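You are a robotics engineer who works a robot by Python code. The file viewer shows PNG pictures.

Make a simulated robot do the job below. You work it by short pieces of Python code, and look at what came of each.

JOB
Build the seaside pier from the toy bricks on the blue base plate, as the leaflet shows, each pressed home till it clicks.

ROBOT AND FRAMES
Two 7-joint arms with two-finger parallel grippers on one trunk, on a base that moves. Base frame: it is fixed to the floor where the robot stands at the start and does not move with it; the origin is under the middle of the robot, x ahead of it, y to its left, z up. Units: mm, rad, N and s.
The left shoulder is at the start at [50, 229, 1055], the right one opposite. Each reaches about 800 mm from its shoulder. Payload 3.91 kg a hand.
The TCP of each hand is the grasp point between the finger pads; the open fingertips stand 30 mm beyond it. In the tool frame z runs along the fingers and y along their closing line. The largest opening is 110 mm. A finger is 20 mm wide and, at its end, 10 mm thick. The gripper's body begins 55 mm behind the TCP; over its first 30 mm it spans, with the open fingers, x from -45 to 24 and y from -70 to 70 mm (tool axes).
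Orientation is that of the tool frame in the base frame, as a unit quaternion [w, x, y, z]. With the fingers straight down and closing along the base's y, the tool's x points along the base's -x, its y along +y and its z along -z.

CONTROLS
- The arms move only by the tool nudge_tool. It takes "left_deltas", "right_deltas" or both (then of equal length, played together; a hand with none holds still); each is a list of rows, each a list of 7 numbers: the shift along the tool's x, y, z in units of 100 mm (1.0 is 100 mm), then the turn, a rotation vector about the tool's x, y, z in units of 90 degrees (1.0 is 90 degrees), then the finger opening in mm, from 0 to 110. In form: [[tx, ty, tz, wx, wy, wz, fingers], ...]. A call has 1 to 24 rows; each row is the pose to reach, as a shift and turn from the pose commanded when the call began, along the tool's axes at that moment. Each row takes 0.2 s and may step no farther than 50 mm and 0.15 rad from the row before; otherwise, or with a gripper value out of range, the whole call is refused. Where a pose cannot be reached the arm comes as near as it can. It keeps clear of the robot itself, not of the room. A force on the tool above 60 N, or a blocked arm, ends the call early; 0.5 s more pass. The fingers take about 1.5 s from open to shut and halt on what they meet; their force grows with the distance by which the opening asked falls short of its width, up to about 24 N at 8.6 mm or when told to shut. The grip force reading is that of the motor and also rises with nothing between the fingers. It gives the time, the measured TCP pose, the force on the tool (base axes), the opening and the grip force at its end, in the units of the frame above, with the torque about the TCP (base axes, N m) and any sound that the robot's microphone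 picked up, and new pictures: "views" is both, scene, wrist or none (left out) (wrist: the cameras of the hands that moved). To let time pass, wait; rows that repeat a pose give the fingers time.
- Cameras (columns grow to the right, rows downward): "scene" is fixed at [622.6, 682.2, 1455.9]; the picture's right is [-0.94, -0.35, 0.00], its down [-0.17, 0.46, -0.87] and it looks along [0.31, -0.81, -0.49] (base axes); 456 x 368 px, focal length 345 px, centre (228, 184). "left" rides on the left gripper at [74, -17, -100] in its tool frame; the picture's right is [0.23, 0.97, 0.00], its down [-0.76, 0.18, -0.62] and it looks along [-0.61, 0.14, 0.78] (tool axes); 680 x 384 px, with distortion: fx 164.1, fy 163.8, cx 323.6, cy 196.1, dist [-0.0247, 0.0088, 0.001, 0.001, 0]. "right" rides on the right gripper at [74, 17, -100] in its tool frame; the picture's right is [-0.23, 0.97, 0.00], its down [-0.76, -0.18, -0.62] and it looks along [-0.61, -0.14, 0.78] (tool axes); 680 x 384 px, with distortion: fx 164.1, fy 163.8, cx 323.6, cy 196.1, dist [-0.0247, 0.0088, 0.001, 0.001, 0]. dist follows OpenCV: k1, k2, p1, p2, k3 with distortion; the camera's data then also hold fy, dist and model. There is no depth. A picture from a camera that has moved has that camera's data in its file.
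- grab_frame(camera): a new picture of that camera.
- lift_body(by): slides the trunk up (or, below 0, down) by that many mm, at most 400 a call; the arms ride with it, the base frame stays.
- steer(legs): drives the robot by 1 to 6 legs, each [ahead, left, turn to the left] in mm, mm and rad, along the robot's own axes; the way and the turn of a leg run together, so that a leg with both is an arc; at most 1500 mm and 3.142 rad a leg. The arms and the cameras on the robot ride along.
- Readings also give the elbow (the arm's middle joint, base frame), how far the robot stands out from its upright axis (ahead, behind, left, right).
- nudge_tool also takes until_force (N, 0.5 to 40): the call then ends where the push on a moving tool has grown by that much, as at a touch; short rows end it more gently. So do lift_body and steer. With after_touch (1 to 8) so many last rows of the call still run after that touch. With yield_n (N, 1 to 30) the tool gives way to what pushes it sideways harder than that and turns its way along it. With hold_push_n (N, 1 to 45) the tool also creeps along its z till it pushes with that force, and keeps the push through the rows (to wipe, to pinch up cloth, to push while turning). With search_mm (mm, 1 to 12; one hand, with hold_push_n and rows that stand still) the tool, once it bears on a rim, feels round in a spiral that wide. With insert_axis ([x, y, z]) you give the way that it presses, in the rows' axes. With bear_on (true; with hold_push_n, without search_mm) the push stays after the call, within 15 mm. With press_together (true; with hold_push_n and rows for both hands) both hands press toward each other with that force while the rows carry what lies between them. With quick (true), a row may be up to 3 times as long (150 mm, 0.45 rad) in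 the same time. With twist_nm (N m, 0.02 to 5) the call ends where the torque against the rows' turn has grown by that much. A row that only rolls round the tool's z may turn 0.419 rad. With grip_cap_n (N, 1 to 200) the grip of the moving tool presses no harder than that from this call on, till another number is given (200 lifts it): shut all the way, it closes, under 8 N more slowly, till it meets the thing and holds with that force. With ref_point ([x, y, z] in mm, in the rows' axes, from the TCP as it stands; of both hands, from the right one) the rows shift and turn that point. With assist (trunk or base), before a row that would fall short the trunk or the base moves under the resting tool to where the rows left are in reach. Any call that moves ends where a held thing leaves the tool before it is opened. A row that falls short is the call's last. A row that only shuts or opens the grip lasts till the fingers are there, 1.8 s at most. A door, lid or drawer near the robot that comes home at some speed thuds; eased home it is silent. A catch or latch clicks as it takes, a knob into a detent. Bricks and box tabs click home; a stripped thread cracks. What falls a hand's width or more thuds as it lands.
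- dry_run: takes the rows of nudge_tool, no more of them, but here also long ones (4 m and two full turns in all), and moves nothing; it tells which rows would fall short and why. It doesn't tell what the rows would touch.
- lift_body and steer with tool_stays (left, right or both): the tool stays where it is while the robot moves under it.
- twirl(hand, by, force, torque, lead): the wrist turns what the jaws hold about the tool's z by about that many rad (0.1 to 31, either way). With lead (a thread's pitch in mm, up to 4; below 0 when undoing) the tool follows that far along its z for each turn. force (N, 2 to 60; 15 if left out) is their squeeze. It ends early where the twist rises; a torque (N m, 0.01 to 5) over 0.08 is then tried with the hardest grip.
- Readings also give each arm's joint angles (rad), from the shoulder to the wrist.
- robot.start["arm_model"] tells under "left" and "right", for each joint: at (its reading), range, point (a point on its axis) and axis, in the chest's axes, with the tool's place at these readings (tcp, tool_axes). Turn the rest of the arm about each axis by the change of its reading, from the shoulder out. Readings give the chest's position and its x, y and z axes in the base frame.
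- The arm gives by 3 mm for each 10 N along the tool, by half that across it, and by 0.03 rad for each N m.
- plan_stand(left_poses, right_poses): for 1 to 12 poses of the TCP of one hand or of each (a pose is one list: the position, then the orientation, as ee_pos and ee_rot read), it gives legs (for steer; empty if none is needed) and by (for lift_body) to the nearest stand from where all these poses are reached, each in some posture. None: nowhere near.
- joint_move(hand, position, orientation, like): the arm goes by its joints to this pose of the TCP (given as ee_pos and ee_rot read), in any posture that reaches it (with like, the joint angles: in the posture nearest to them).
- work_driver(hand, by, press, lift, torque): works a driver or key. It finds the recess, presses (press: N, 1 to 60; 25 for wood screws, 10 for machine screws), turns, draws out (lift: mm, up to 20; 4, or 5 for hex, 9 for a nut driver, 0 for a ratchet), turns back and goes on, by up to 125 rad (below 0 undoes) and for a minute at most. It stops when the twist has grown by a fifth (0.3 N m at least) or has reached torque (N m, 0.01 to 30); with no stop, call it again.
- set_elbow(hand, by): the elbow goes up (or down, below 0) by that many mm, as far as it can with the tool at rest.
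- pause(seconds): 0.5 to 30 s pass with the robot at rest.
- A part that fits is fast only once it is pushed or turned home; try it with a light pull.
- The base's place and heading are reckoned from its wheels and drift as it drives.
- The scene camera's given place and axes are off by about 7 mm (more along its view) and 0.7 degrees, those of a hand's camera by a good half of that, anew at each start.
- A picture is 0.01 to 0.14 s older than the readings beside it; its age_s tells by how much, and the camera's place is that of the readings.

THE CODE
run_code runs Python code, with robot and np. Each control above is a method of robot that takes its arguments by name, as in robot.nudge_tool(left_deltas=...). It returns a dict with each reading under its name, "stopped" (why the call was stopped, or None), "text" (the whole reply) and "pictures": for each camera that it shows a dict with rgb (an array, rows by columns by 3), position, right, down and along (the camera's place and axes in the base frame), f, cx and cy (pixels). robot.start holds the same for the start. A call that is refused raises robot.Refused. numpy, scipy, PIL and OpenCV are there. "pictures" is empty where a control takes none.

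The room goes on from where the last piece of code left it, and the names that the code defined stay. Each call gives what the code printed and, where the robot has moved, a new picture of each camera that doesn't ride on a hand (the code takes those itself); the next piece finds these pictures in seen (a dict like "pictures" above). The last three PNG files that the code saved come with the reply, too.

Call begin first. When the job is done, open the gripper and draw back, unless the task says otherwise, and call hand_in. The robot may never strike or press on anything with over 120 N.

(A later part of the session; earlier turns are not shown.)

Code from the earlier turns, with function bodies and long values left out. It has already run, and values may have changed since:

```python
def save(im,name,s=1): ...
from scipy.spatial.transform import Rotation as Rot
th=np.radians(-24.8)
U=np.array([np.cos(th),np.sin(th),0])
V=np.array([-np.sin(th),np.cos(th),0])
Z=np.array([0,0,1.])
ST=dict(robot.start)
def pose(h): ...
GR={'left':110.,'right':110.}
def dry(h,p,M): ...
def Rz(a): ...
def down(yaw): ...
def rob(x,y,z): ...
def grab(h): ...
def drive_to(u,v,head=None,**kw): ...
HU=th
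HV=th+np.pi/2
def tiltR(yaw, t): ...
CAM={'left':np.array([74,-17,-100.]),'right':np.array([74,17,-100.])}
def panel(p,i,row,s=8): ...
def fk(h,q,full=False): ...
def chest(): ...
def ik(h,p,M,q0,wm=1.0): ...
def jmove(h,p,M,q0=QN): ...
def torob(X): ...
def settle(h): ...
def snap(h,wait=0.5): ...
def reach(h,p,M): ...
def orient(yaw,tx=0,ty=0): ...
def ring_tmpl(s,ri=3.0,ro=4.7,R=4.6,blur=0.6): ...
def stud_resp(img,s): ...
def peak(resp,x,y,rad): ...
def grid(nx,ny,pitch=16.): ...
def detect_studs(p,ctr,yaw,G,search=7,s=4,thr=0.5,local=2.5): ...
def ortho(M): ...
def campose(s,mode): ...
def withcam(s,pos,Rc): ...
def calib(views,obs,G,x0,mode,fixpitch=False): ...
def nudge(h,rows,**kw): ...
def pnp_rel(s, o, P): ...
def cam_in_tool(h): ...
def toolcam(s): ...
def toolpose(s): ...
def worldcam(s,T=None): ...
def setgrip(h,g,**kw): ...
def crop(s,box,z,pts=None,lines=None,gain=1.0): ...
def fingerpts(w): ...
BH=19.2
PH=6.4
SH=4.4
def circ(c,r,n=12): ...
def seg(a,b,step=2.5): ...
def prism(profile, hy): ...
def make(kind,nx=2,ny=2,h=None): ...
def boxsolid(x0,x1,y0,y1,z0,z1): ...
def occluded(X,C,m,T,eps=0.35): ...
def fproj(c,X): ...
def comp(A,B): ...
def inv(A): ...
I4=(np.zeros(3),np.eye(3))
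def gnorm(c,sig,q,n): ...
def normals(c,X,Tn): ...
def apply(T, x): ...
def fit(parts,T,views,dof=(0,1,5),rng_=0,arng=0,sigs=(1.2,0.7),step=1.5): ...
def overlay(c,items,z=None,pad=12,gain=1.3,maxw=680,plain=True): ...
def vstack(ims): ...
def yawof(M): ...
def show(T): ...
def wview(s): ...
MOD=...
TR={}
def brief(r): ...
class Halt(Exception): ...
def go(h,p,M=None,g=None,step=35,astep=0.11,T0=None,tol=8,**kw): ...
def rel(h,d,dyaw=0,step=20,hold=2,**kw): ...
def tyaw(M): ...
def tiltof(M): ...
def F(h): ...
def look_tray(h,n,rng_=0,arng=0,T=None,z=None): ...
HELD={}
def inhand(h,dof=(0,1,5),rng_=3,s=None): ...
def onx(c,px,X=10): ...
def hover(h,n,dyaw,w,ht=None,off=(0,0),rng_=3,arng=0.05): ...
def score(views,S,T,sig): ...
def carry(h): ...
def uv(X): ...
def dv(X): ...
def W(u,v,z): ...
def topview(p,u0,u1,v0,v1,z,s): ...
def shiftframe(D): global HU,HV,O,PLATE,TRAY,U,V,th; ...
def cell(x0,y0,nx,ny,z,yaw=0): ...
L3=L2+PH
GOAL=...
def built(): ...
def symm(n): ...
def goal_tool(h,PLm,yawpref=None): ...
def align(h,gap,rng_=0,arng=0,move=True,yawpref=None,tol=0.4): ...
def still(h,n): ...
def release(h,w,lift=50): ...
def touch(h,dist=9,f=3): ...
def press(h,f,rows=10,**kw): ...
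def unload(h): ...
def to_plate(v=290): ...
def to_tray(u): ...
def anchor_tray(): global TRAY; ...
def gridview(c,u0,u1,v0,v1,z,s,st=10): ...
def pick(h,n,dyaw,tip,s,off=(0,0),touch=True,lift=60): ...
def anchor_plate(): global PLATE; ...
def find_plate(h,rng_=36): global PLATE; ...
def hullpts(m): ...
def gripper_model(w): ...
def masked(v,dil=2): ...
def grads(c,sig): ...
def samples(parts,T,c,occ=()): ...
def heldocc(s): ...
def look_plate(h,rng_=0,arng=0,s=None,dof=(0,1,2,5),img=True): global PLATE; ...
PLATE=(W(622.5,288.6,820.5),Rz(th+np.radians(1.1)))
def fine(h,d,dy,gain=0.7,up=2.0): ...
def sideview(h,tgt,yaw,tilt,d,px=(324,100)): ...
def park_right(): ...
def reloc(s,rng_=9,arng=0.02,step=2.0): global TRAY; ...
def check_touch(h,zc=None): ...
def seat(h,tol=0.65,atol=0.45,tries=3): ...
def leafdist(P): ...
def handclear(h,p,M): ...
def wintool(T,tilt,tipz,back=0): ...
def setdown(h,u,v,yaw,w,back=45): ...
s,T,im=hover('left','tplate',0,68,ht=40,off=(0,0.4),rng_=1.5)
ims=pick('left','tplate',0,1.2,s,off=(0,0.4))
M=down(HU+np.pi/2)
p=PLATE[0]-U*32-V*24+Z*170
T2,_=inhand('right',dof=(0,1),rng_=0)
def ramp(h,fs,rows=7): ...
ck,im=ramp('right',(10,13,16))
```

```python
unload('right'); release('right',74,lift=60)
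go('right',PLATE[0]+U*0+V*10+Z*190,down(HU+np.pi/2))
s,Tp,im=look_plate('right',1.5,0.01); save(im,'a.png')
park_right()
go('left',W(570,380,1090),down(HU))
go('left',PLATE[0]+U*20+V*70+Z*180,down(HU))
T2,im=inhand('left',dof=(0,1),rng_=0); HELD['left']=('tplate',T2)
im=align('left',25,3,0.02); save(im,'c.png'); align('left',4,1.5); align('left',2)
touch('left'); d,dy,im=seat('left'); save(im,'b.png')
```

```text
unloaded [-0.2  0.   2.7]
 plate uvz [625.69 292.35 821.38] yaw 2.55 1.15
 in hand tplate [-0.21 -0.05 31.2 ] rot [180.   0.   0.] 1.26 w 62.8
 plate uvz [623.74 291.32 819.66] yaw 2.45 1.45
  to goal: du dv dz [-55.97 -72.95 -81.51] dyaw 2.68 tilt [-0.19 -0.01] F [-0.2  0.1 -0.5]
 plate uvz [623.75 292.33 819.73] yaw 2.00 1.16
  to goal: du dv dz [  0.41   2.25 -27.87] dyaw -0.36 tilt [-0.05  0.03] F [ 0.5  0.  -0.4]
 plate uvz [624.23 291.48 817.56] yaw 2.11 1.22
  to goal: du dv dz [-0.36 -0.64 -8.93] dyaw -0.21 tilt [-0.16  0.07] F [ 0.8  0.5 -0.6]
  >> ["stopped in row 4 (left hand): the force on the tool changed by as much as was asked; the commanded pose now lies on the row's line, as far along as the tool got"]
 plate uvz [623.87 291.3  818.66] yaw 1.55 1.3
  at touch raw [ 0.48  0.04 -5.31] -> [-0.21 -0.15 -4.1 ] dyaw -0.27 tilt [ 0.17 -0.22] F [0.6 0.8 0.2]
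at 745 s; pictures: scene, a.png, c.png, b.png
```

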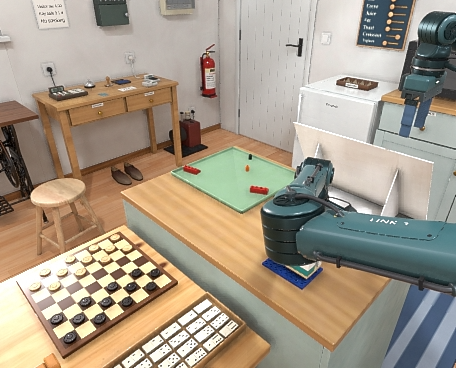

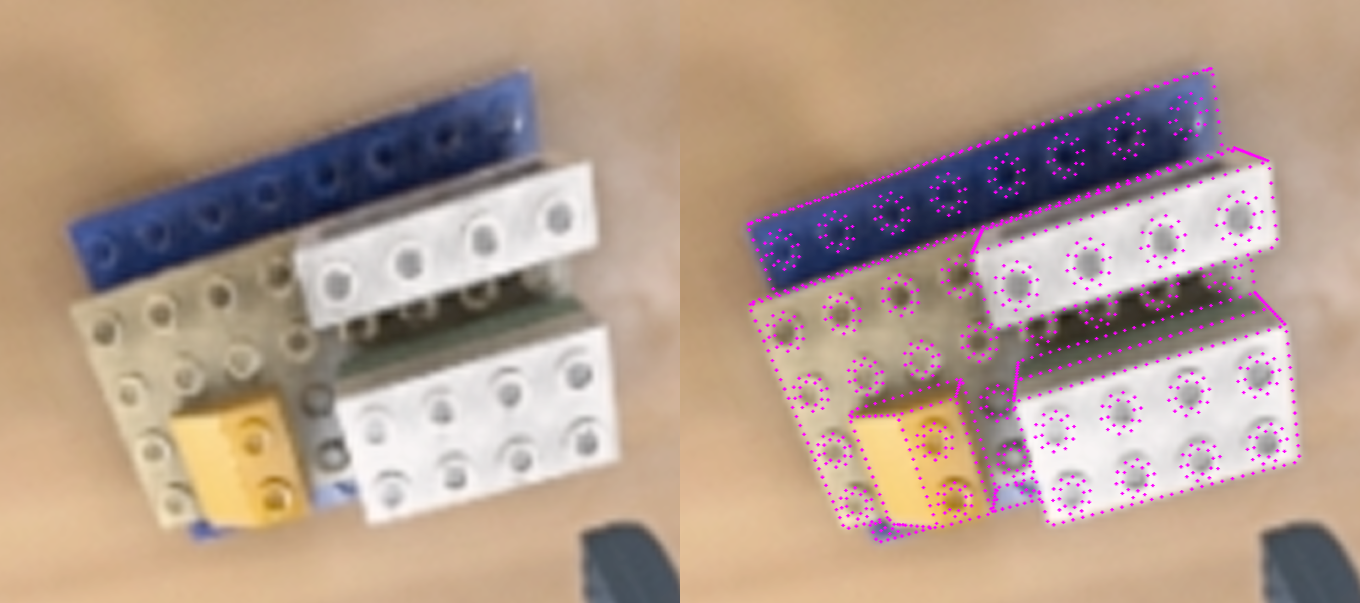

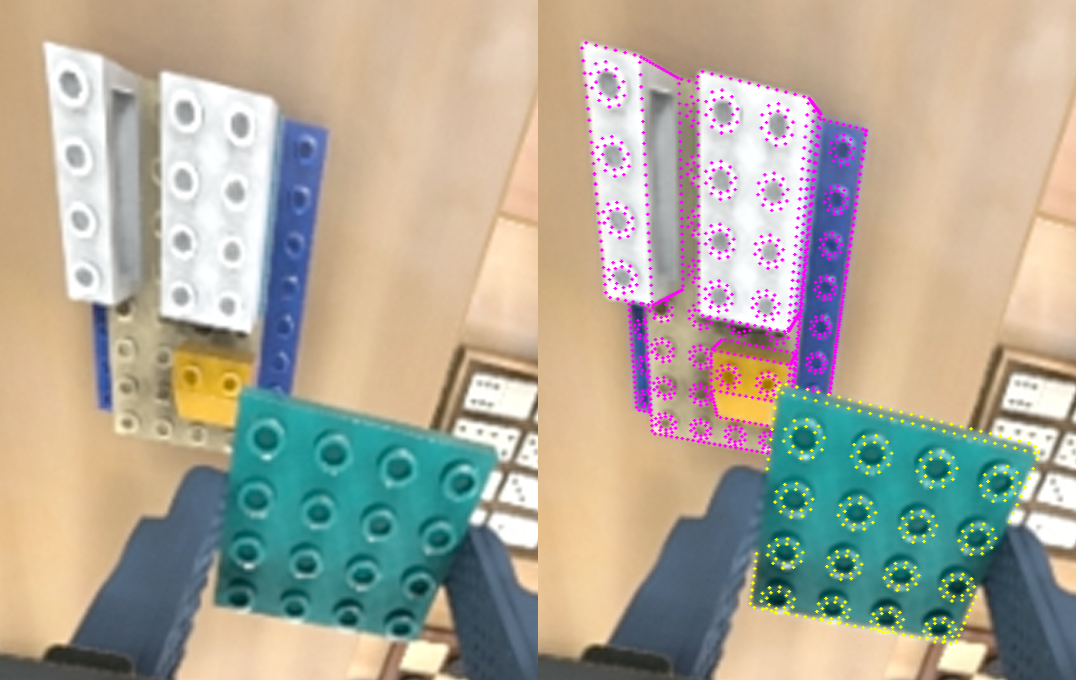

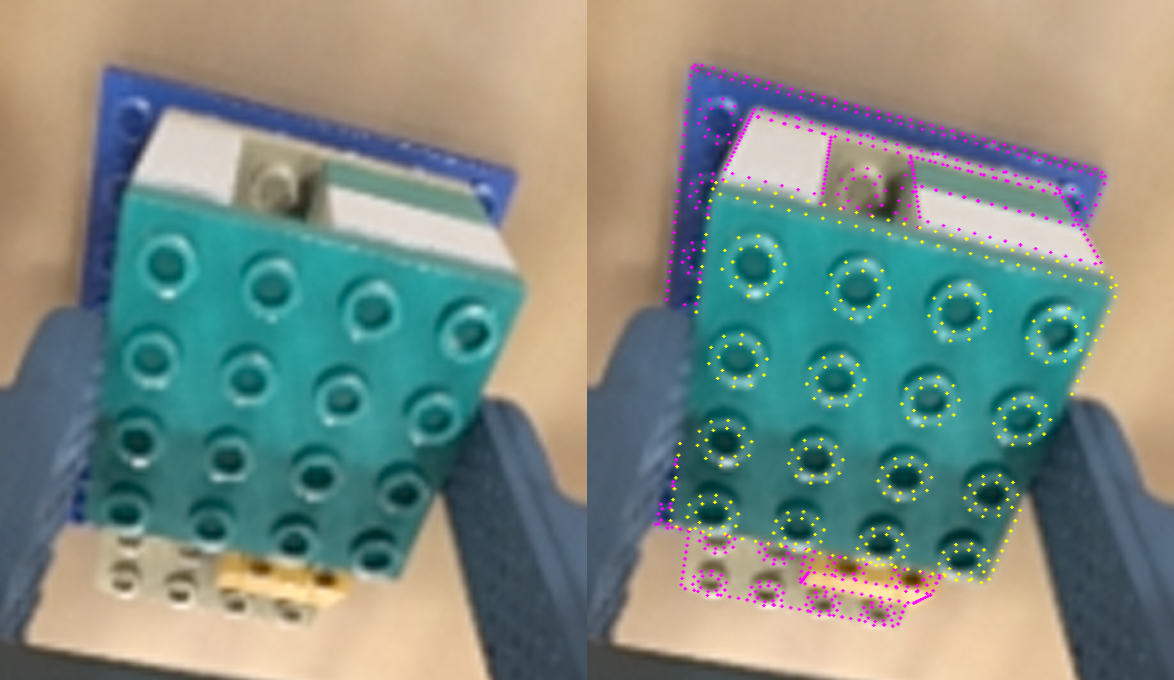

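```python
def press(h,f,rows=10,give=0,**kw):
    z0=pose(h)[0][2]; M0=pose(h)[1]; f0=F(h); sh=np.zeros(3)
    if give and f0[2]>8: sh=M0.T@np.r_[f0[:2]*(f/f0[2])*0.15*give,0]; sh[2]=0
    rws=[[*(sh*min(1,(i+1)/3)/100),0,0,0,GR[h]] for i in range(rows)]
    r=nudge(h,rws,hold_push_n=f,**kw)
    print('  pressed',f,'dz %.1f'%(pose(h)[0][2]-z0),'F',dv(F(h)),'tq',dv(ST[h+'_torque']),'w',ST[h+'_grip_width'])
    return 'click' in r['text'].split('heard:')[-1] if 'heard:' in r['text'] else False
def ramp(h,fs,rows=7,give=0.6):
    for f in fs:
        ck=press(h,f,rows=rows,give=give); d,dy,im=check_touch(h)
        if ck: break
    return ck,im
ck,im=ramp('left',(20,30,39),rows=9); save(im,'a.png'); print(ck); inhand('left',dof=(0,1,2,3,4,5),rng_=0);
```

```text
pressed 20 dz -1.8 F [-3.19  1.83 21.4 ] tq [ 0.24  0.16 -0.02] w 62.8
 plate uvz [623.68 291.   817.61] yaw 1.57 1.28
  at touch raw [-0.15 -0.04 -3.36] -> [-0.15 -0.04 -3.36] dyaw -0.24 tilt [0.31 0.02] F [-2.7  2.5 21.4]
  pressed 30 dz -0.4 F [-3.44  2.9  28.9 ] tq [ 0.16  0.1  -0.04] w 62.8
 plate uvz [624.37 291.42 818.6 ] yaw 1.59 1.26
  at touch raw [-0.06  0.12 -2.68] -> [-0.06  0.12 -2.68] dyaw -0.13 tilt [0.68 0.06] F [-2.7  3.6 28.9]
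  pressed 39 dz -2.0 F [-2.55  4.85 37.7 ] tq [ 0.25  0.13 -0.03] w 62.8
 plate uvz [624.01 291.82 818.85] yaw 1.90 1.21
  at touch raw [-0.08 -0.24  0.71] -> [-0.08 -0.24  0.71] dyaw 0.10 tilt [ 0.73 -0.2 ] F [-1.4  5.3 37.7]
False
 in hand tplate [-0.56 -0.01 29.68] rot [-179.95   -0.01   -0.59] 0.91 w 62.8
at 751 s; pictures: scene, a.png
```

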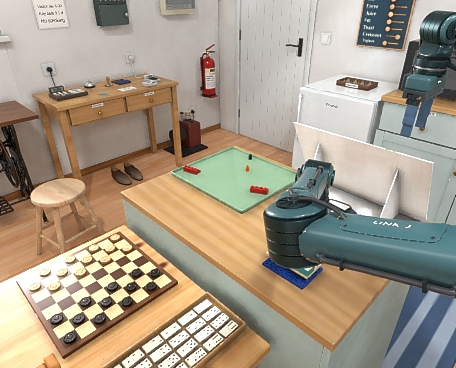

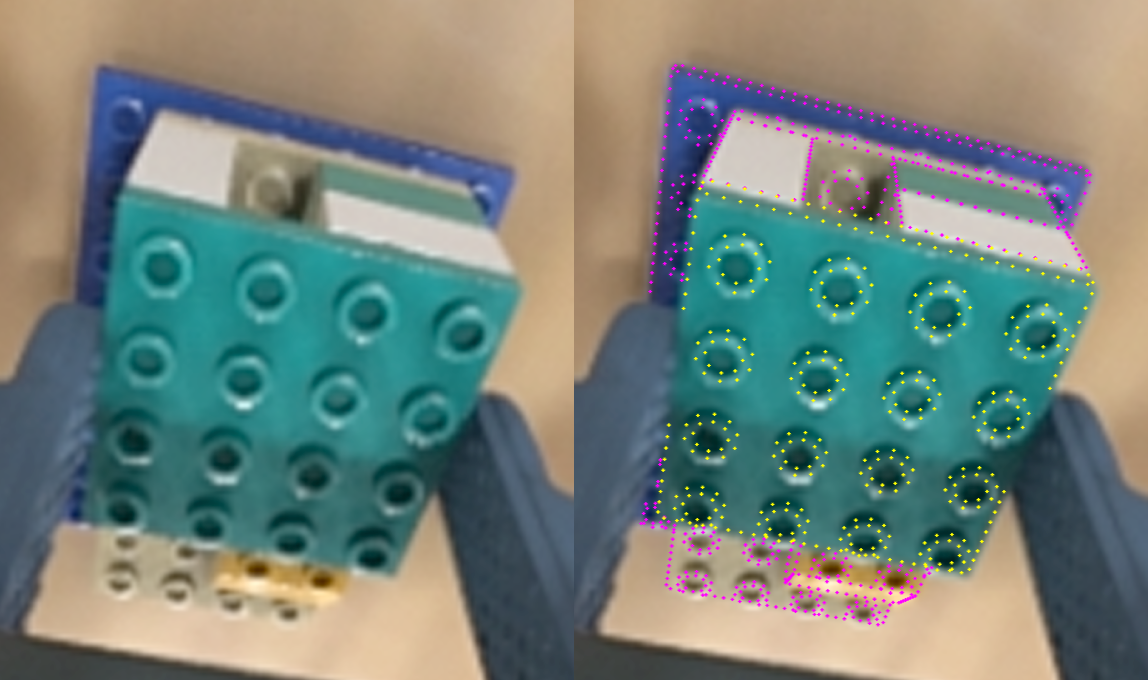

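```python
unload('left'); release('left',76,lift=30)
setgrip('left',6)
s,Tp,im=look_plate('left',1.5,0.01); save(im,'a.png')
v=heldocc(s); Tt=comp(PLATE,GOAL['tplate']); T6,sc_=fit([(MOD['tplate'],I4)],Tt,[v],dof=(0,1,2,3,4,5),sigs=(0.7,)); D=comp(inv(Tt),T6); print('plate vs ideal',D[0],np.degrees(Rot.from_matrix(D[1]).as_rotvec()))
def poke_at(h,x,y,ztop,Tp,gap=5):
    p=PLATE[0]+PLATE[1]@np.array([(x-4)*16,(y-3)*16,ztop+SH+30+gap]); go(h,p,down(yawof(PLATE[1])),T0=Tp,step=10)
poke_at('left',2,3.05,L3+2*BH+PH,Tp,8)
s,Tp,im=look_plate('left'); poke_at('left',2,3.05,L3+2*BH+PH,Tp,5)
touch('left',dist=10); s,Tp,im=look_plate('left'); print('tip in plate frame',PLATE[1].T@(Tp[0]+Tp[1][:,2]*30-PLATE[0]),L3+2*BH+PH+SH); save(im,'b.png')
```

```text
unloaded [-0.5 -0.8  2.7]
 plate uvz [623.39 283.85 821.84] yaw -2.16 0.87
plate vs ideal [-1.81  2.55 -0.1 ] [ 2.31 -8.12  5.9 ]
 plate uvz [624.48 282.85 820.75] yaw -2.48 0.83
  >> ["stopped in row 9 (left hand): the force on the tool changed by as much as was asked; the commanded pose now lies on the row's line, as far along as the tool got"]
 plate uvz [625.05 282.79 822.12] yaw -2.77 0.88
tip in plate frame [-32.66   0.46  80.98] 81.20000000000002
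at 763 s; pictures: scene, a.png, b.png
```

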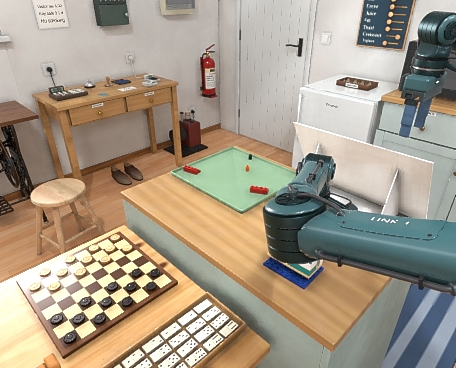

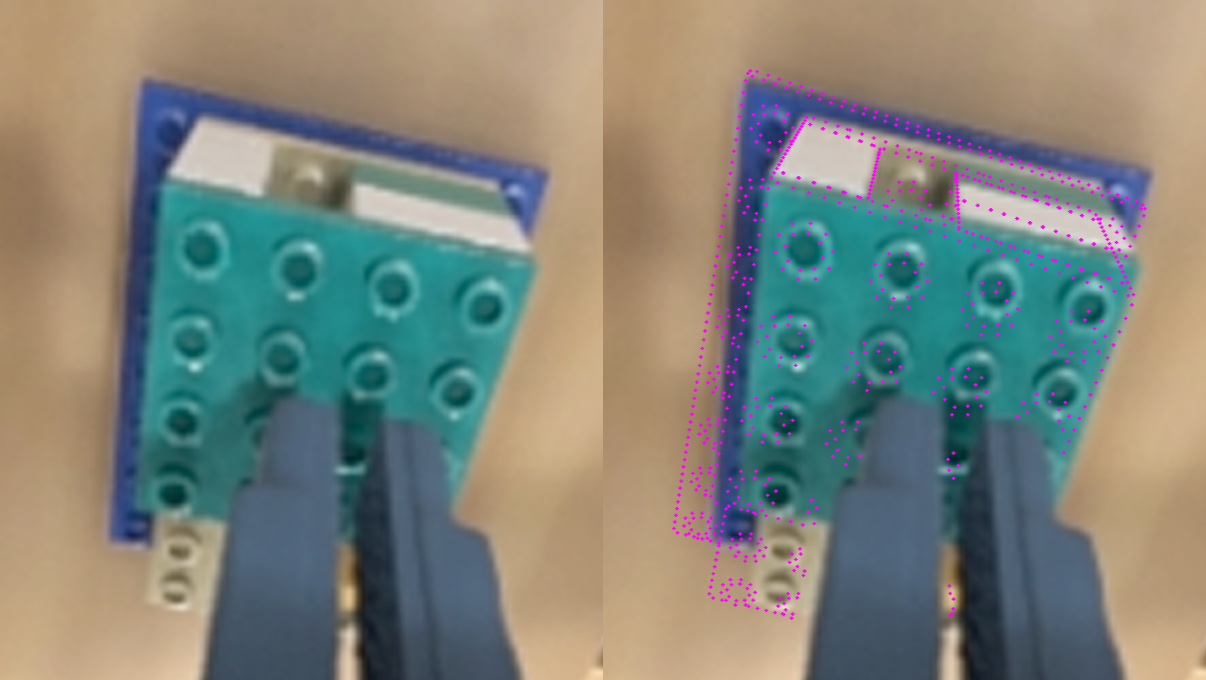

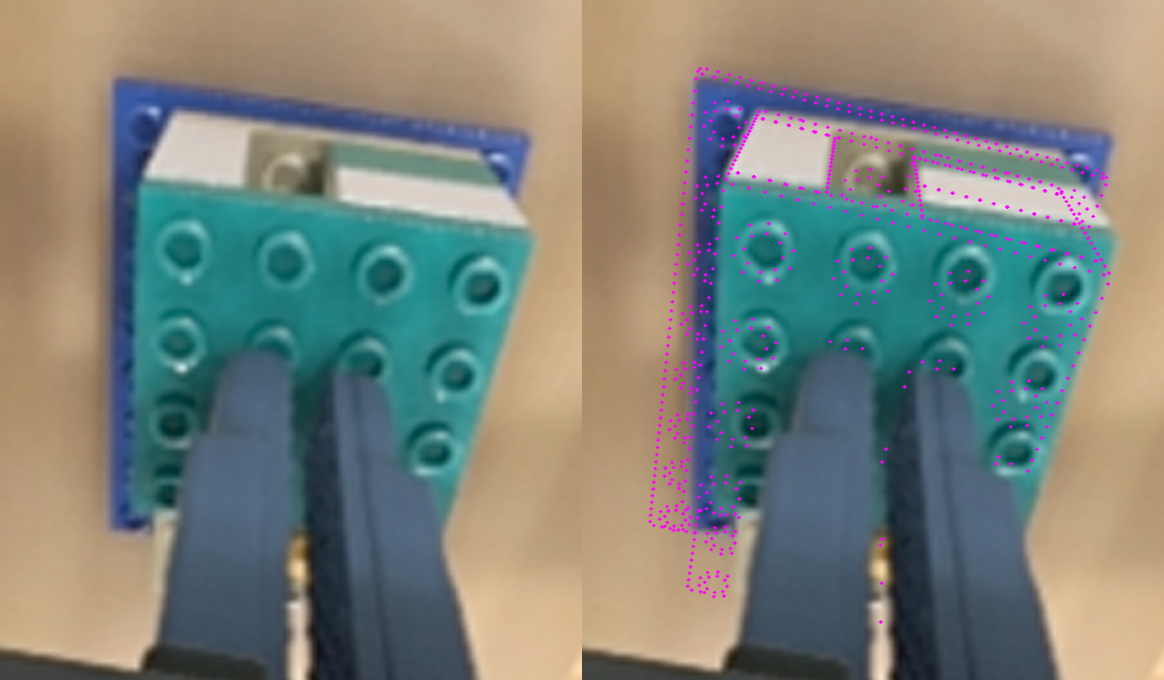

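```python
rel('left',Z*25,step=8)
PLATE=(W(624,291.5,821),Rz(th+np.radians(2)))
s,Tp,im=look_plate('left',9,0.12); save(im,'a.png')
v=heldocc(s); Tt=comp(PLATE,GOAL['tplate']); T6,sc_=fit([(MOD['tplate'],I4)],Tt,[v],dof=(0,1,2,3,4,5),sigs=(0.7,)); D=comp(inv(Tt),T6); print('plate vs ideal',D[0],np.degrees(Rot.from_matrix(D[1]).as_rotvec()))
```

```text
plate uvz [622.63 288.57 822.04] yaw 3.25 1.23
plate vs ideal [ 0.26 -0.23  0.81] [-1.68 -2.22 -0.3 ]
at 764 s; pictures: scene, a.png
```

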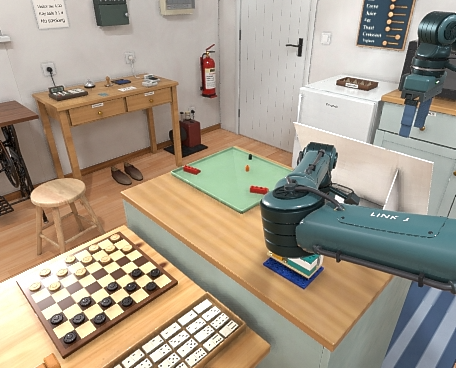

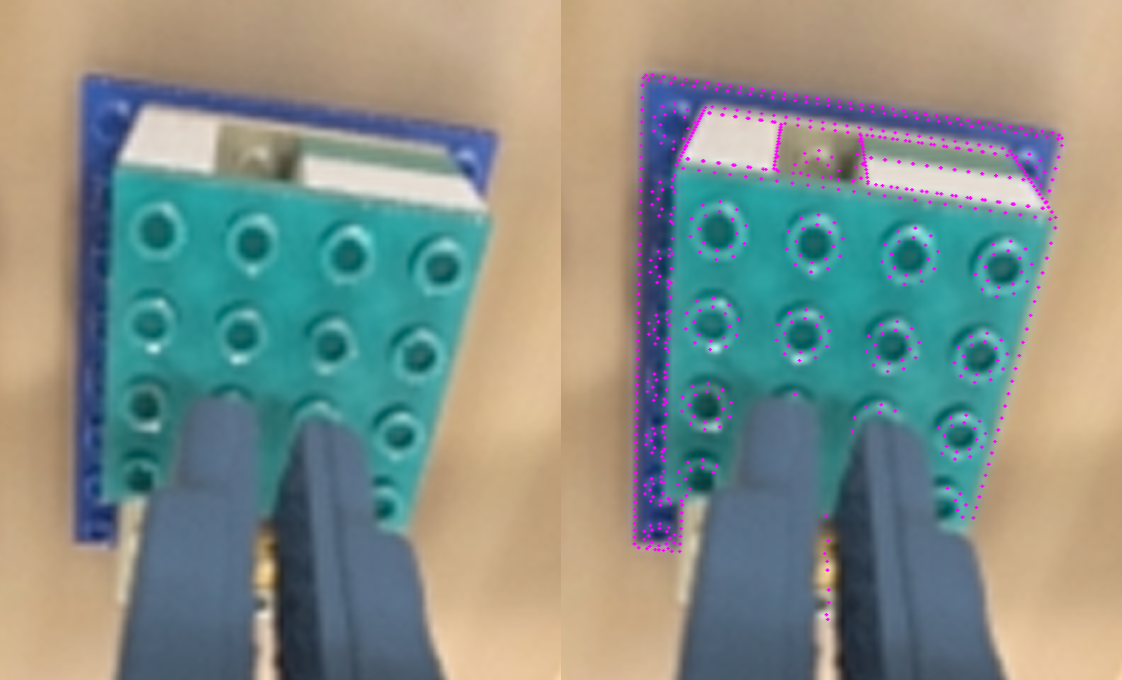

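```python
poke_at('left',2,3.1,L3+2*BH+PH,Tp,8)
s,Tp,im=look_plate('left',2,0.01); poke_at('left',2,3.1,L3+2*BH+PH,Tp,5)
touch('left',dist=10)
def tipinfo(h):
    s,Tp,im=look_plate(h); print('  tip in plate frame',PLATE[1].T@(Tp[0]+Tp[1][:,2]*30-PLATE[0])); return im
tipinfo('left')
for f in (25,42):
    ck=press('left',f,rows=10,give=0.6); im=tipinfo('left')
    if ck: break
save(im,'a.png')
```

```text
plate uvz [622.46 289.63 820.85] yaw 3.35 1.08
  >> ["stopped in row 7 (left hand): the force on the tool changed by as much as was asked; the commanded pose now lies on the row's line, as far along as the tool got"]
 plate uvz [621.89 289.93 820.43] yaw 3.30 1.12
  tip in plate frame [-31.57   1.75  81.98]
  pressed 25 dz -0.1 F [-3.73  4.17 23.6 ] tq [0.11 0.09 0.06] w 5.6
 plate uvz [622.2  289.16 820.1 ] yaw 3.37 1.09
  tip in plate frame [-31.52   1.77  81.72]
  >> ['heard: click']
  pressed 42 dz -0.7 F [-4.87  5.55 42.4 ] tq [0.28 0.31 0.06] w 5.6
 plate uvz [622.73 288.12 819.17] yaw 3.24 1.11
  tip in plate frame [-31.61   1.74  81.58]
at 772 s; pictures: scene, a.png
```

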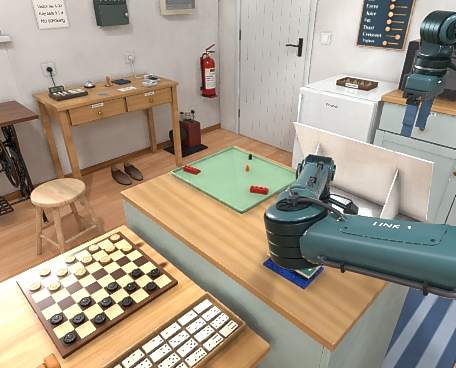

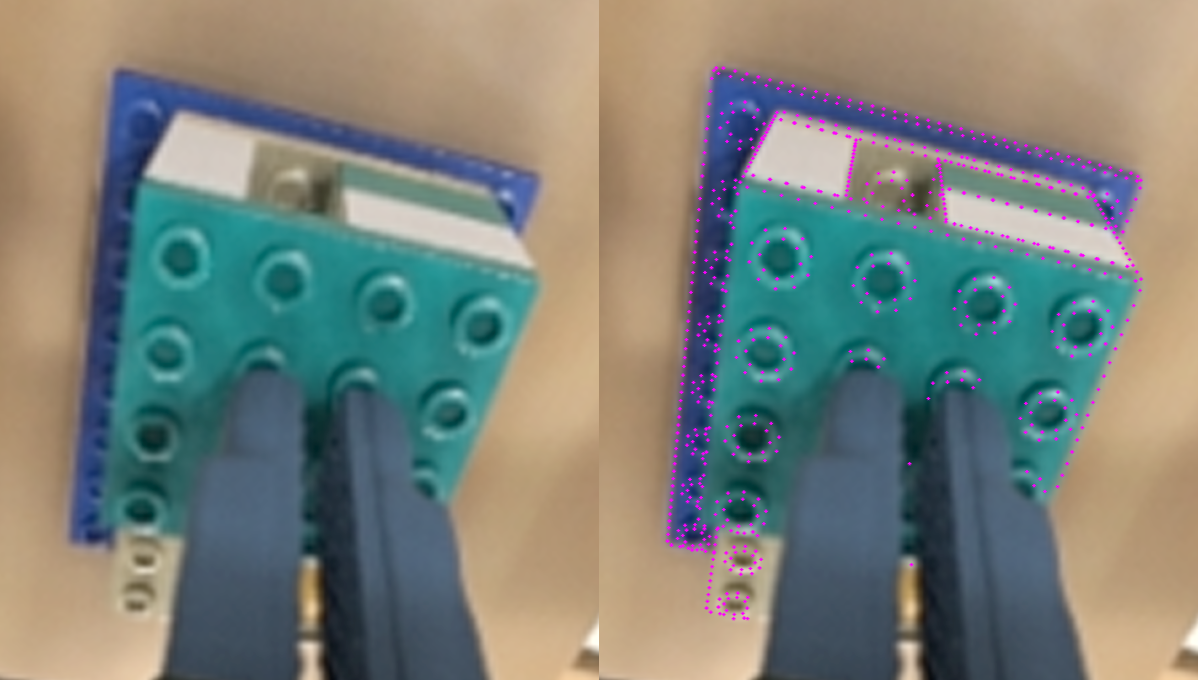

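```python
unload('left'); rel('left',Z*70,step=12); setgrip('left',110)
go('left',W(560,400,1050),tiltR(HU-np.radians(30),np.radians(25)))
tgt=PLATE[0]-U*32+Z*55
p,M=sideview('left',tgt,HU-np.radians(42),80,210,px=(324,95)); print(uv(p),uv(p+M@CAM['left']),dry('left',p,M))
c0,C=chest(); q,e,m=ik('left',C.T@(p-c0),C.T@M,np.array(ST['left_joint angles'])); print(q,e,m,[uv(c0+C@x).round() for x in fk('left',q,True)[2]])
```

```text
unloaded [ 0.3 -1.2  2.8]
[524.99 361.9  941.89] [430.88 423.76 886.38] every row is in reach
[ 0.04  0.69 -0.79  2.   -0.41 -0.18  0.92] 0.0007632094430298184 0.512189720841143 [array([ 163.,  458., 1259.]), array([ 163.,  522., 1259.]), array([ 166.,  581., 1188.]), array([ 187.,  709., 1013.]), array([255., 643., 989.]), array([386., 487., 975.]), array([426., 451., 965.])]
at 783 s; pictures: scene
```

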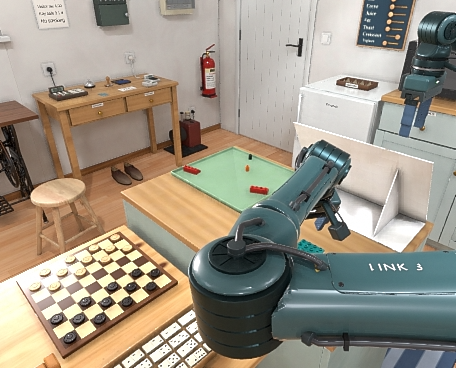

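```python
p,M=sideview('left',tgt,HU-np.radians(50),76,210,px=(324,100))
go('left',p,M); print(ST['left_joint angles'])
s,Tp,im=look_plate('left',4,0.02)
def upright(im): return im[::-1,::-1].copy()
save(upright(im),'a.png')
```

```text
[0.384, 0.864, -1.1, 1.967, -0.429, -0.138, 1.183]
 plate uvz [621.24 289.58 820.39] yaw 3.59 0.92
at 785 s; pictures: scene, a.png
```

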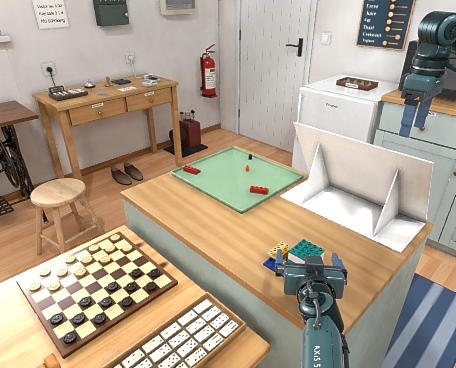

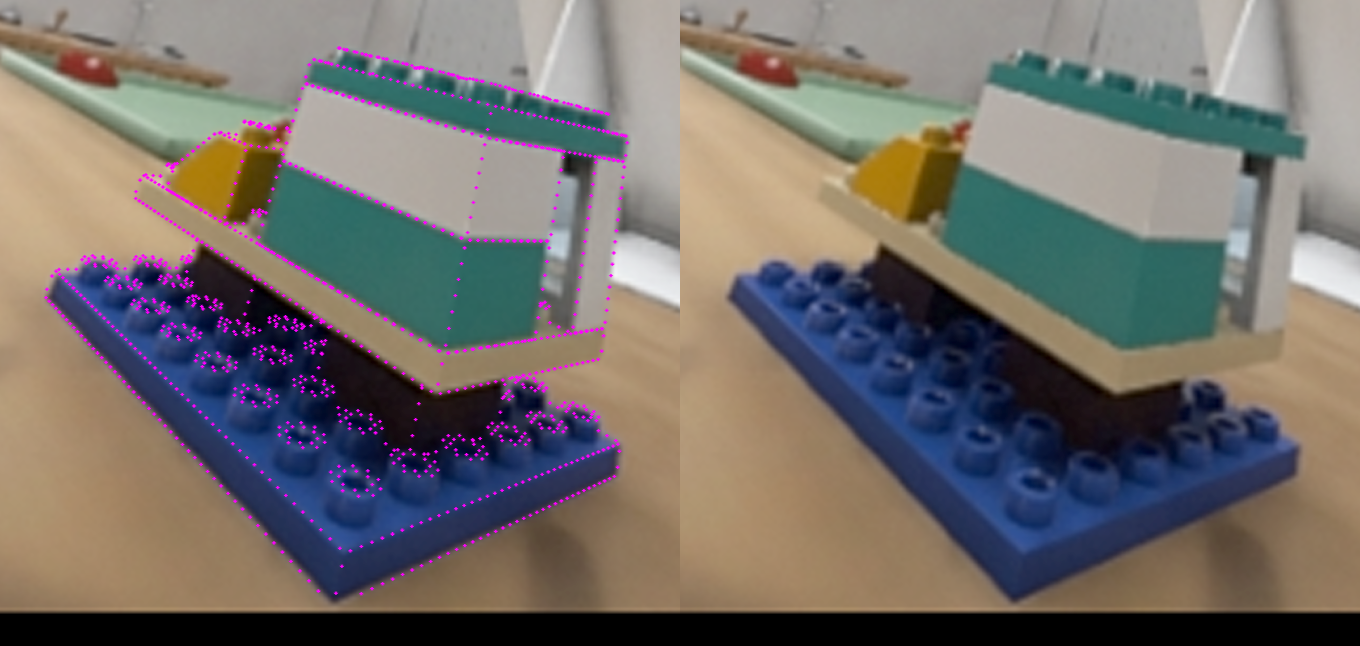

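```python
go('left',W(560,400,1050),tiltR(HU-np.radians(30),np.radians(25)))
PLATE_TAB=(np.r_[uv(PLATE[0])[:2],821.4],yawof(PLATE[1])-th)
carry('left'); print(ST['left_joint angles'])
to_tray(1000)
setgrip('right',110)
go('right',W(1120,-60,1100),down(HV))
s=snap('right'); im=reloc(s,42,0.06,step=3.5); save(im,'a.png')
drive_to(980,-494,HV+np.radians(12))
T=TR['redA']; M=down(yawof(T[1])-np.pi/2)
for ht in (80,0): print(handclear('right',T[0]+Z*(30+ht),M))
go('right',W(1020,40,1050),M)
```

```text
[1.848, 1.012, -1.459, 1.998, 1.861, -1.817, 1.028]
base [ 61.78 293.81] 0.06910735361265723 [436.0, 295.0, 545.0, 546.0]
base [  49.2 -628. ] 89.62241073256033 [436.0, 295.0, 545.0, 546.0]
base [ 994.82 -616.52] 90.7110305433089 [436.0, 295.0, 545.0, 545.0]
base [1003.44 -541.17] 90.13807274817806 [436.0, 295.0, 545.0, 546.0]
 reloc [0.22 7.93 0.  ] 0.72 1.15
 base now [ 995.96 -547.89] 89.4
base [ 976.69 -493.03] 102.25542179044704 [524.0, 295.0, 545.0, 440.0]
body 40 arm axis 92 ik 0.0 margin 0.61
body 62 arm axis 99 ik 0.0 margin 0.54
at 822 s; pictures: scene, a.png
```

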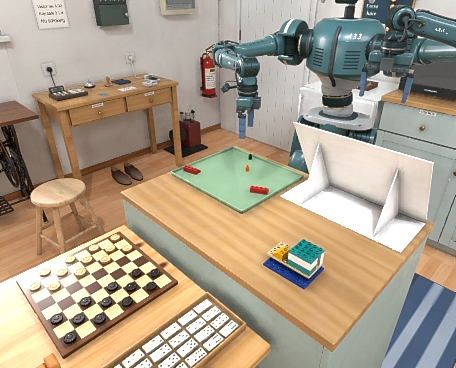

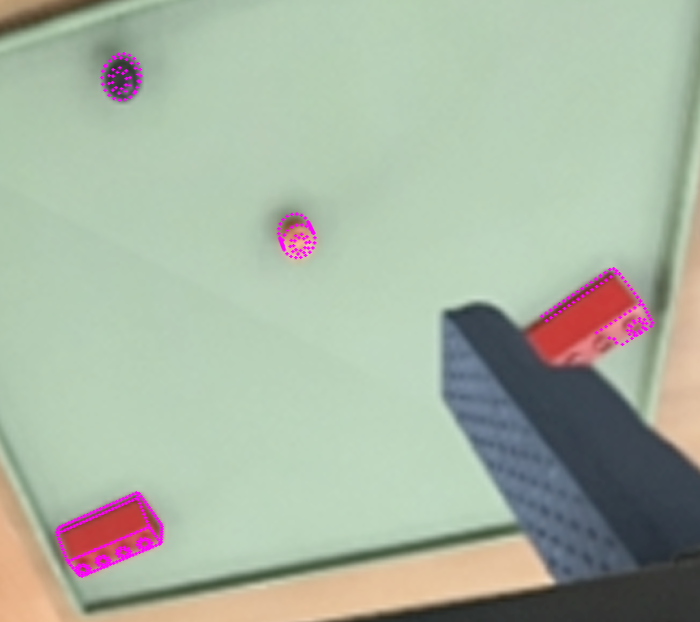

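```python
s=snap('right'); reloc(s,7.5,0.01,1.5)
s,T,im=hover('right','redA',-np.pi/2,42,ht=55,off=(0,6),rng_=4.5)
ims=pick('right','redA',-np.pi/2,0.6,s,off=(0,6),lift=30); inhand('right',dof=(0,1,2,3,4,5),rng_=0)
rel('right',U*70)
setdown('right',1035,70,th+np.pi,44)
s,T,im=look_tray('right','redA',3,0.05)
save(vstack([ims[1],ims[2],im]),'a.png')
```

```text
reloc [-1.66  3.3   0.  ] -0.33 1.01
 base now [ 981.52 -496.74] 102.6
 see redA uvz [927.73  61.16 825.7 ] yaw -60.18 0.94
 see redA uvz [927.72  61.23 825.7 ] yaw -60.31 0.88
  corr [ 0.21 -0.26  0.  ] [0.07 0.14]
 see redA uvz [927.58  61.07 825.7 ] yaw -60.13 0.85
  corr [ 0.53 -1.21  0.  ] [-0.19 -0.31]
  >> ["stopped in row 8 (right hand): the force on the tool changed by as much as was asked; the commanded pose now lies on the row's line, as far along as the tool got"]
  floor at 825.7854925761518 [0.9 0.6 0.9]
  grip 30.9 23.5 [0.  0.3 0.6] tilt [0.11 0.04]
 in hand redA [-7.94 -0.27 30.6 ] rot [90.  0.  0.] 0.97 w 30.9
 in hand redA [-7.72 -0.14 29.92] rot [90.2   0.24 -0.37] 0.99 w 30.9
  >> ["stopped in row 10 (right hand): the force on the tool changed by as much as was asked; the commanded pose now lies on the row's line, as far along as the tool got"]
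  set down uvz [1032.6    71.38  824.31] yaw 179.95
 see redA uvz [1033.15   70.19  825.7 ] yaw -179.91 1.1
at 846 s; pictures: scene, a.png
```

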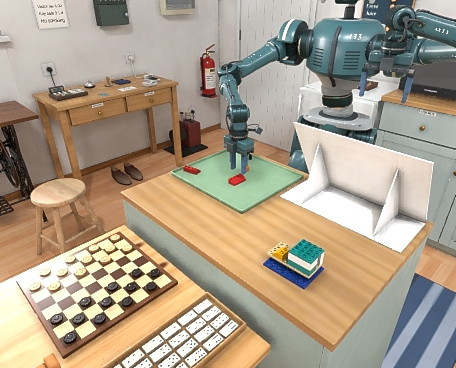

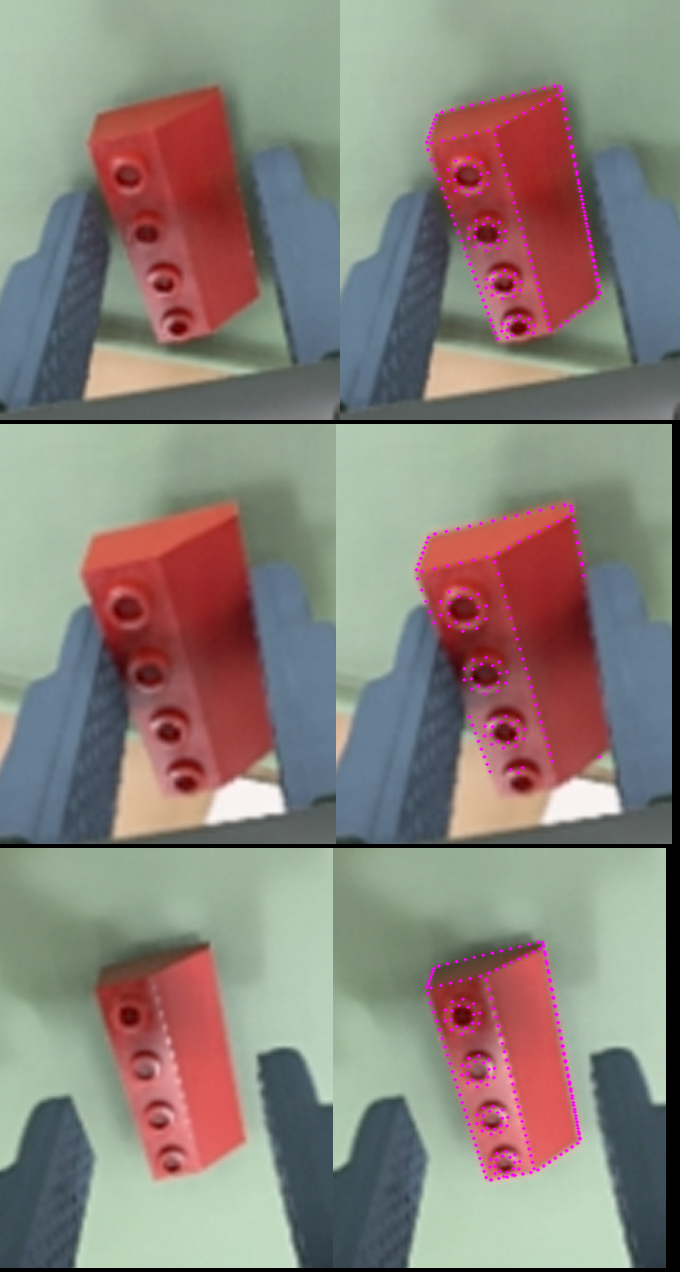

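```python
T=TR['redB']; M=down(yawof(T[1])-np.pi/2); print(reach('right',T[0]+Z*30,M))
go('right',W(1130,100,930),down(HV+np.radians(50)))
s,T,im=hover('right','redB',-np.pi/2,42,ht=55,off=(0,-5),rng_=4.5)
ims=pick('right','redB',-np.pi/2,0.6,s,off=(0,-5),lift=30)
rel('right',-U*40-V*20)
setdown('right',1150,70,th+np.pi,44)
s,T,im=hover('right','redB',0,76,ht=55,off=(-2,0),rng_=3)
ims2=pick('right','redB',0,5,s,off=(-2,0)); inhand('right',dof=(0,1,2,3,4,5),rng_=0)
save(vstack([ims[2],ims2[1],ims2[2]]),'a.png')
```

```text
(np.float64(0.0009479822784612614), np.float64(0.7184060580808039))
 see redB uvz [1215.77  138.79  825.7 ] yaw -74.85 0.99
 see redB uvz [1217.48  139.31  825.7 ] yaw -74.82 0.99
  corr [1.64 0.5  0.  ] [-0.01  0.01]
 see redB uvz [1216.8   138.68  825.7 ] yaw -74.75 0.89
  corr [-0.81 -0.86  0.  ] [-0.01 -0.02]
  >> ["stopped in row 7 (right hand): the force on the tool changed by as much as was asked; the commanded pose now lies on the row's line, as far along as the tool got"]
  floor at 824.8493131905167 [ 1.   0.  -0.2]
  grip 31.0 24.2 [-0.3  0.3  0.2] tilt [0.08 0.14]
 in hand redB [ 5.63 -0.11 30.6 ] rot [90.  0.  0.] 0.96 w 31.0
  >> ["stopped in row 7 (right hand): the force on the tool changed by as much as was asked; the commanded pose now lies on the row's line, as far along as the tool got"]
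  set down uvz [1149.69   71.11  824.6 ] yaw 179.93
 see redB uvz [1148.02   69.79  825.7 ] yaw -179.91 1.01
 see redB uvz [1148.57   69.51  825.7 ] yaw -179.69 1.05
  corr [-1.14  0.33  0.  ] [ 0.01 -0.11]
 see redB uvz [1148.73   68.8   825.7 ] yaw -179.80 1.11
  corr [ 1.2  -1.03  0.  ] [ 0.01 -0.03]
  >> ["stopped in row 6 (right hand): the force on the tool changed by as much as was asked; the commanded pose now lies on the row's line, as far along as the tool got"]
  floor at 825.2574098987918 [ 0.1 -0.3 -1.2]
  grip 62.4 24.0 [ 0.4  0.2 -0.4] tilt [0. 0.]
 in hand redB [-2.72 -0.25 35.  ] rot [180.   0.   0.] 1.31 w 62.4
 in hand redB [-2.44 -0.18 34.5 ] rot [179.77   0.1   -0.17] 1.25 w 62.4
at 883 s; pictures: scene, a.png
```

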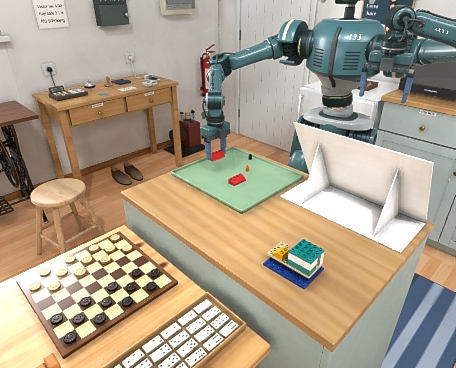

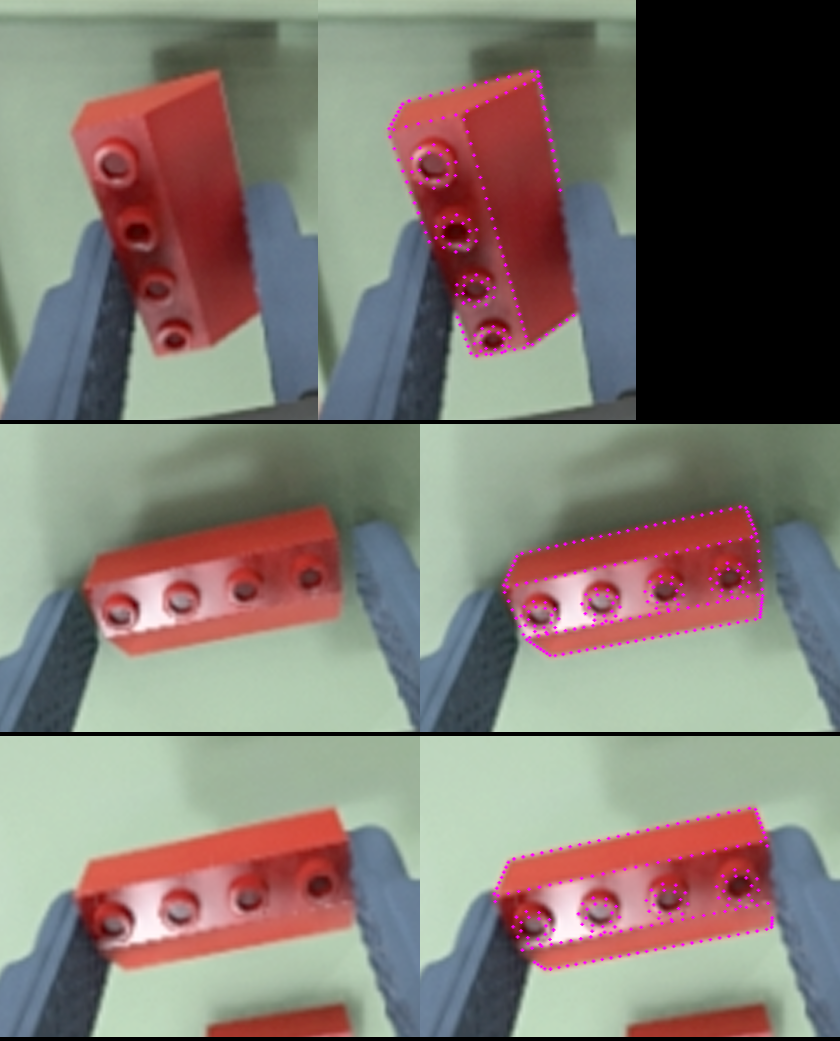

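```python
HELD['right']=('redB',(np.array([-2.4,-0.15,34.4]),HELD['right'][1][1]))
carry('right')
drive_to(1250,-500,HV)
go('left',W(1060,0,1080),down(HV-np.radians(45)))
s,T,im=hover('left','redA',np.pi,76,ht=70,off=(-2,0),rng_=9)
ims=pick('left','redA',np.pi,5,s,off=(-2,0)); inhand('left',dof=(0,1,2,3,4,5),rng_=0); save(vstack(ims[1:]),'a.png')
carry('left')
to_plate(310)
go('right',W(570,210,1160),down(HU))
im=find_plate('right',45); save(im,'b.png')
```

```text
base [1255.81 -503.67] 89.87019538388587 [436.0, 295.0, 545.0, 544.0]
 see redA uvz [1029.17   66.57  825.7 ] yaw 179.95 1.23
 see redA uvz [1031.47   65.92  825.7 ] yaw 179.96 1.29
  corr [0.28 0.78 0.  ] [0.23 0.12]
 see redA uvz [1030.03   66.03  825.7 ] yaw -179.86 1.12
  corr [-1.17  0.65  0.  ] [-0.14 -0.24]
  >> ["stopped in row 6 (left hand): the force on the tool changed by as much as was asked; the commanded pose now lies on the row's line, as far along as the tool got"]
  floor at 824.9229203887922 [ 1.  -0.2 -1. ]
  grip 62.9 23.6 [ 0.9  0.2 -0.4] tilt [0.1  0.13]
 in hand redA [ 0.27 -0.07 35.  ] rot [-0.  0.  0.] 1.27 w 62.6
 in hand redA [-0.53  0.51 37.16] rot [-0.71  1.68 -0.74] 1.28 w 62.6
base [1250.17 -621.63] 90.44315317901669 [435.0, 295.0, 541.0, 544.0]
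base [  53.09 -603.49] -0.25606579019262315 [435.0, 295.0, 541.0, 545.0]
base [ 52.48 314.41] 2.150356949356835 [435.0, 295.0, 542.0, 544.0]
 found [-26.64  -1.25   0.  ] 2.51 1.01
 base now [ 80.76 339.45] -0.5
at 937 s; pictures: scene, a.png, b.png
```

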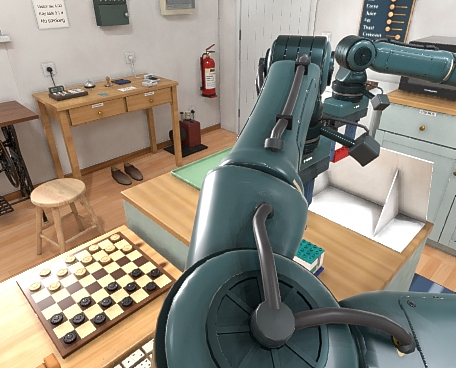

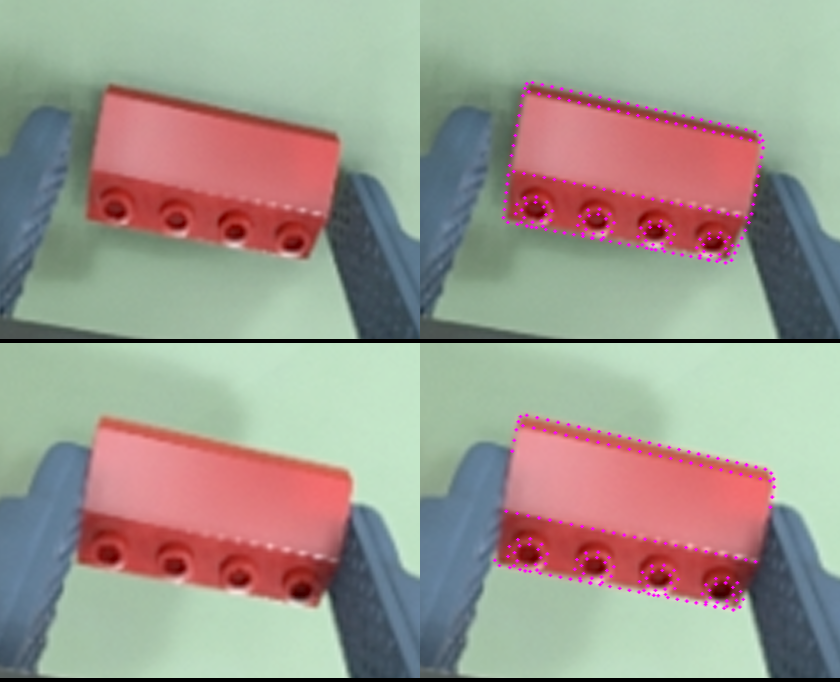

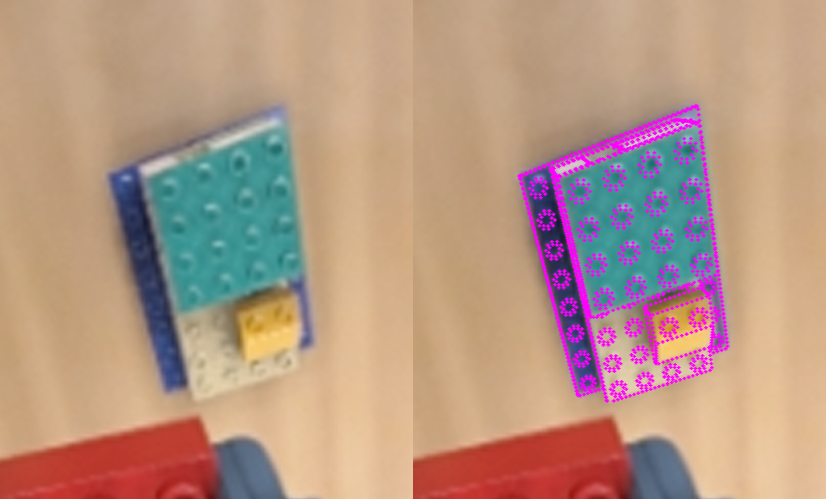

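```python
go('right',rob(390,-240,1200),down(HU))
drive_to(110,305,HU)
go('left',W(570,380,1100),down(HU))
go('left',PLATE[0]+U*0+V*30+Z*200,down(HU))
T2,im=inhand('left',dof=(0,1),rng_=0); HELD['left']=('redA',T2)
im=align('left',25,7.5,0.03); save(im,'c.png'); align('left',4,1.5); align('left',2)
touch('left'); d,dy,im=seat('left'); save(im,'b.png')
```

```text
base [110.2  301.82] -0.3573121627229543 [437.0, 295.0, 541.0, 541.0]
 in hand redA [ 0.18 -0.27 35.  ] rot [-0.  0.  0.] 1.16 w 62.6
 plate uvz [622.14 292.   819.99] yaw 3.31 1.2
  to goal: du dv dz [-47.27 -28.01 -89.97] dyaw 3.45 tilt [-0.02 -0.07] F [ 0.1  0.1 -1. ]
 plate uvz [622.88 292.32 818.11] yaw 3.26 1.24
  to goal: du dv dz [  1.65   0.94 -31.45] dyaw -0.03 tilt [-0.01  0.24] F [ 0.7 -0.3  0.3]
 plate uvz [623.23 293.2  819.28] yaw 3.43 1.2
  to goal: du dv dz [ 0.04 -0.05 -6.4 ] dyaw 0.16 tilt [-0.01  0.16] F [0.5 0.  0. ]
  >> ["stopped in row 6 (left hand): the force on the tool changed by as much as was asked; the commanded pose now lies on the row's line, as far along as the tool got"]
 plate uvz [623.47 293.4  819.24] yaw 3.27 1.23
  at touch raw [-0.25 -0.45 -5.4 ] -> [-1.02 -0.69 -4.1 ] dyaw -0.03 tilt [0.02 0.2 ] F [0.1 0.8 0.5]
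  >> ["stopped in row 7 (left hand): the force on the tool changed by as much as was asked; the commanded pose now lies on the row's line, as far along as the tool got"]
 plate uvz [622.53 293.3  819.86] yaw 3.47 1.27
  at touch raw [-0.62  0.02 -3.09] -> [-0.62  0.02 -3.09] dyaw 0.23 tilt [0.   0.15] F [-0.4 -1.   0.3]
at 952 s; pictures: scene, c.png, b.png
```

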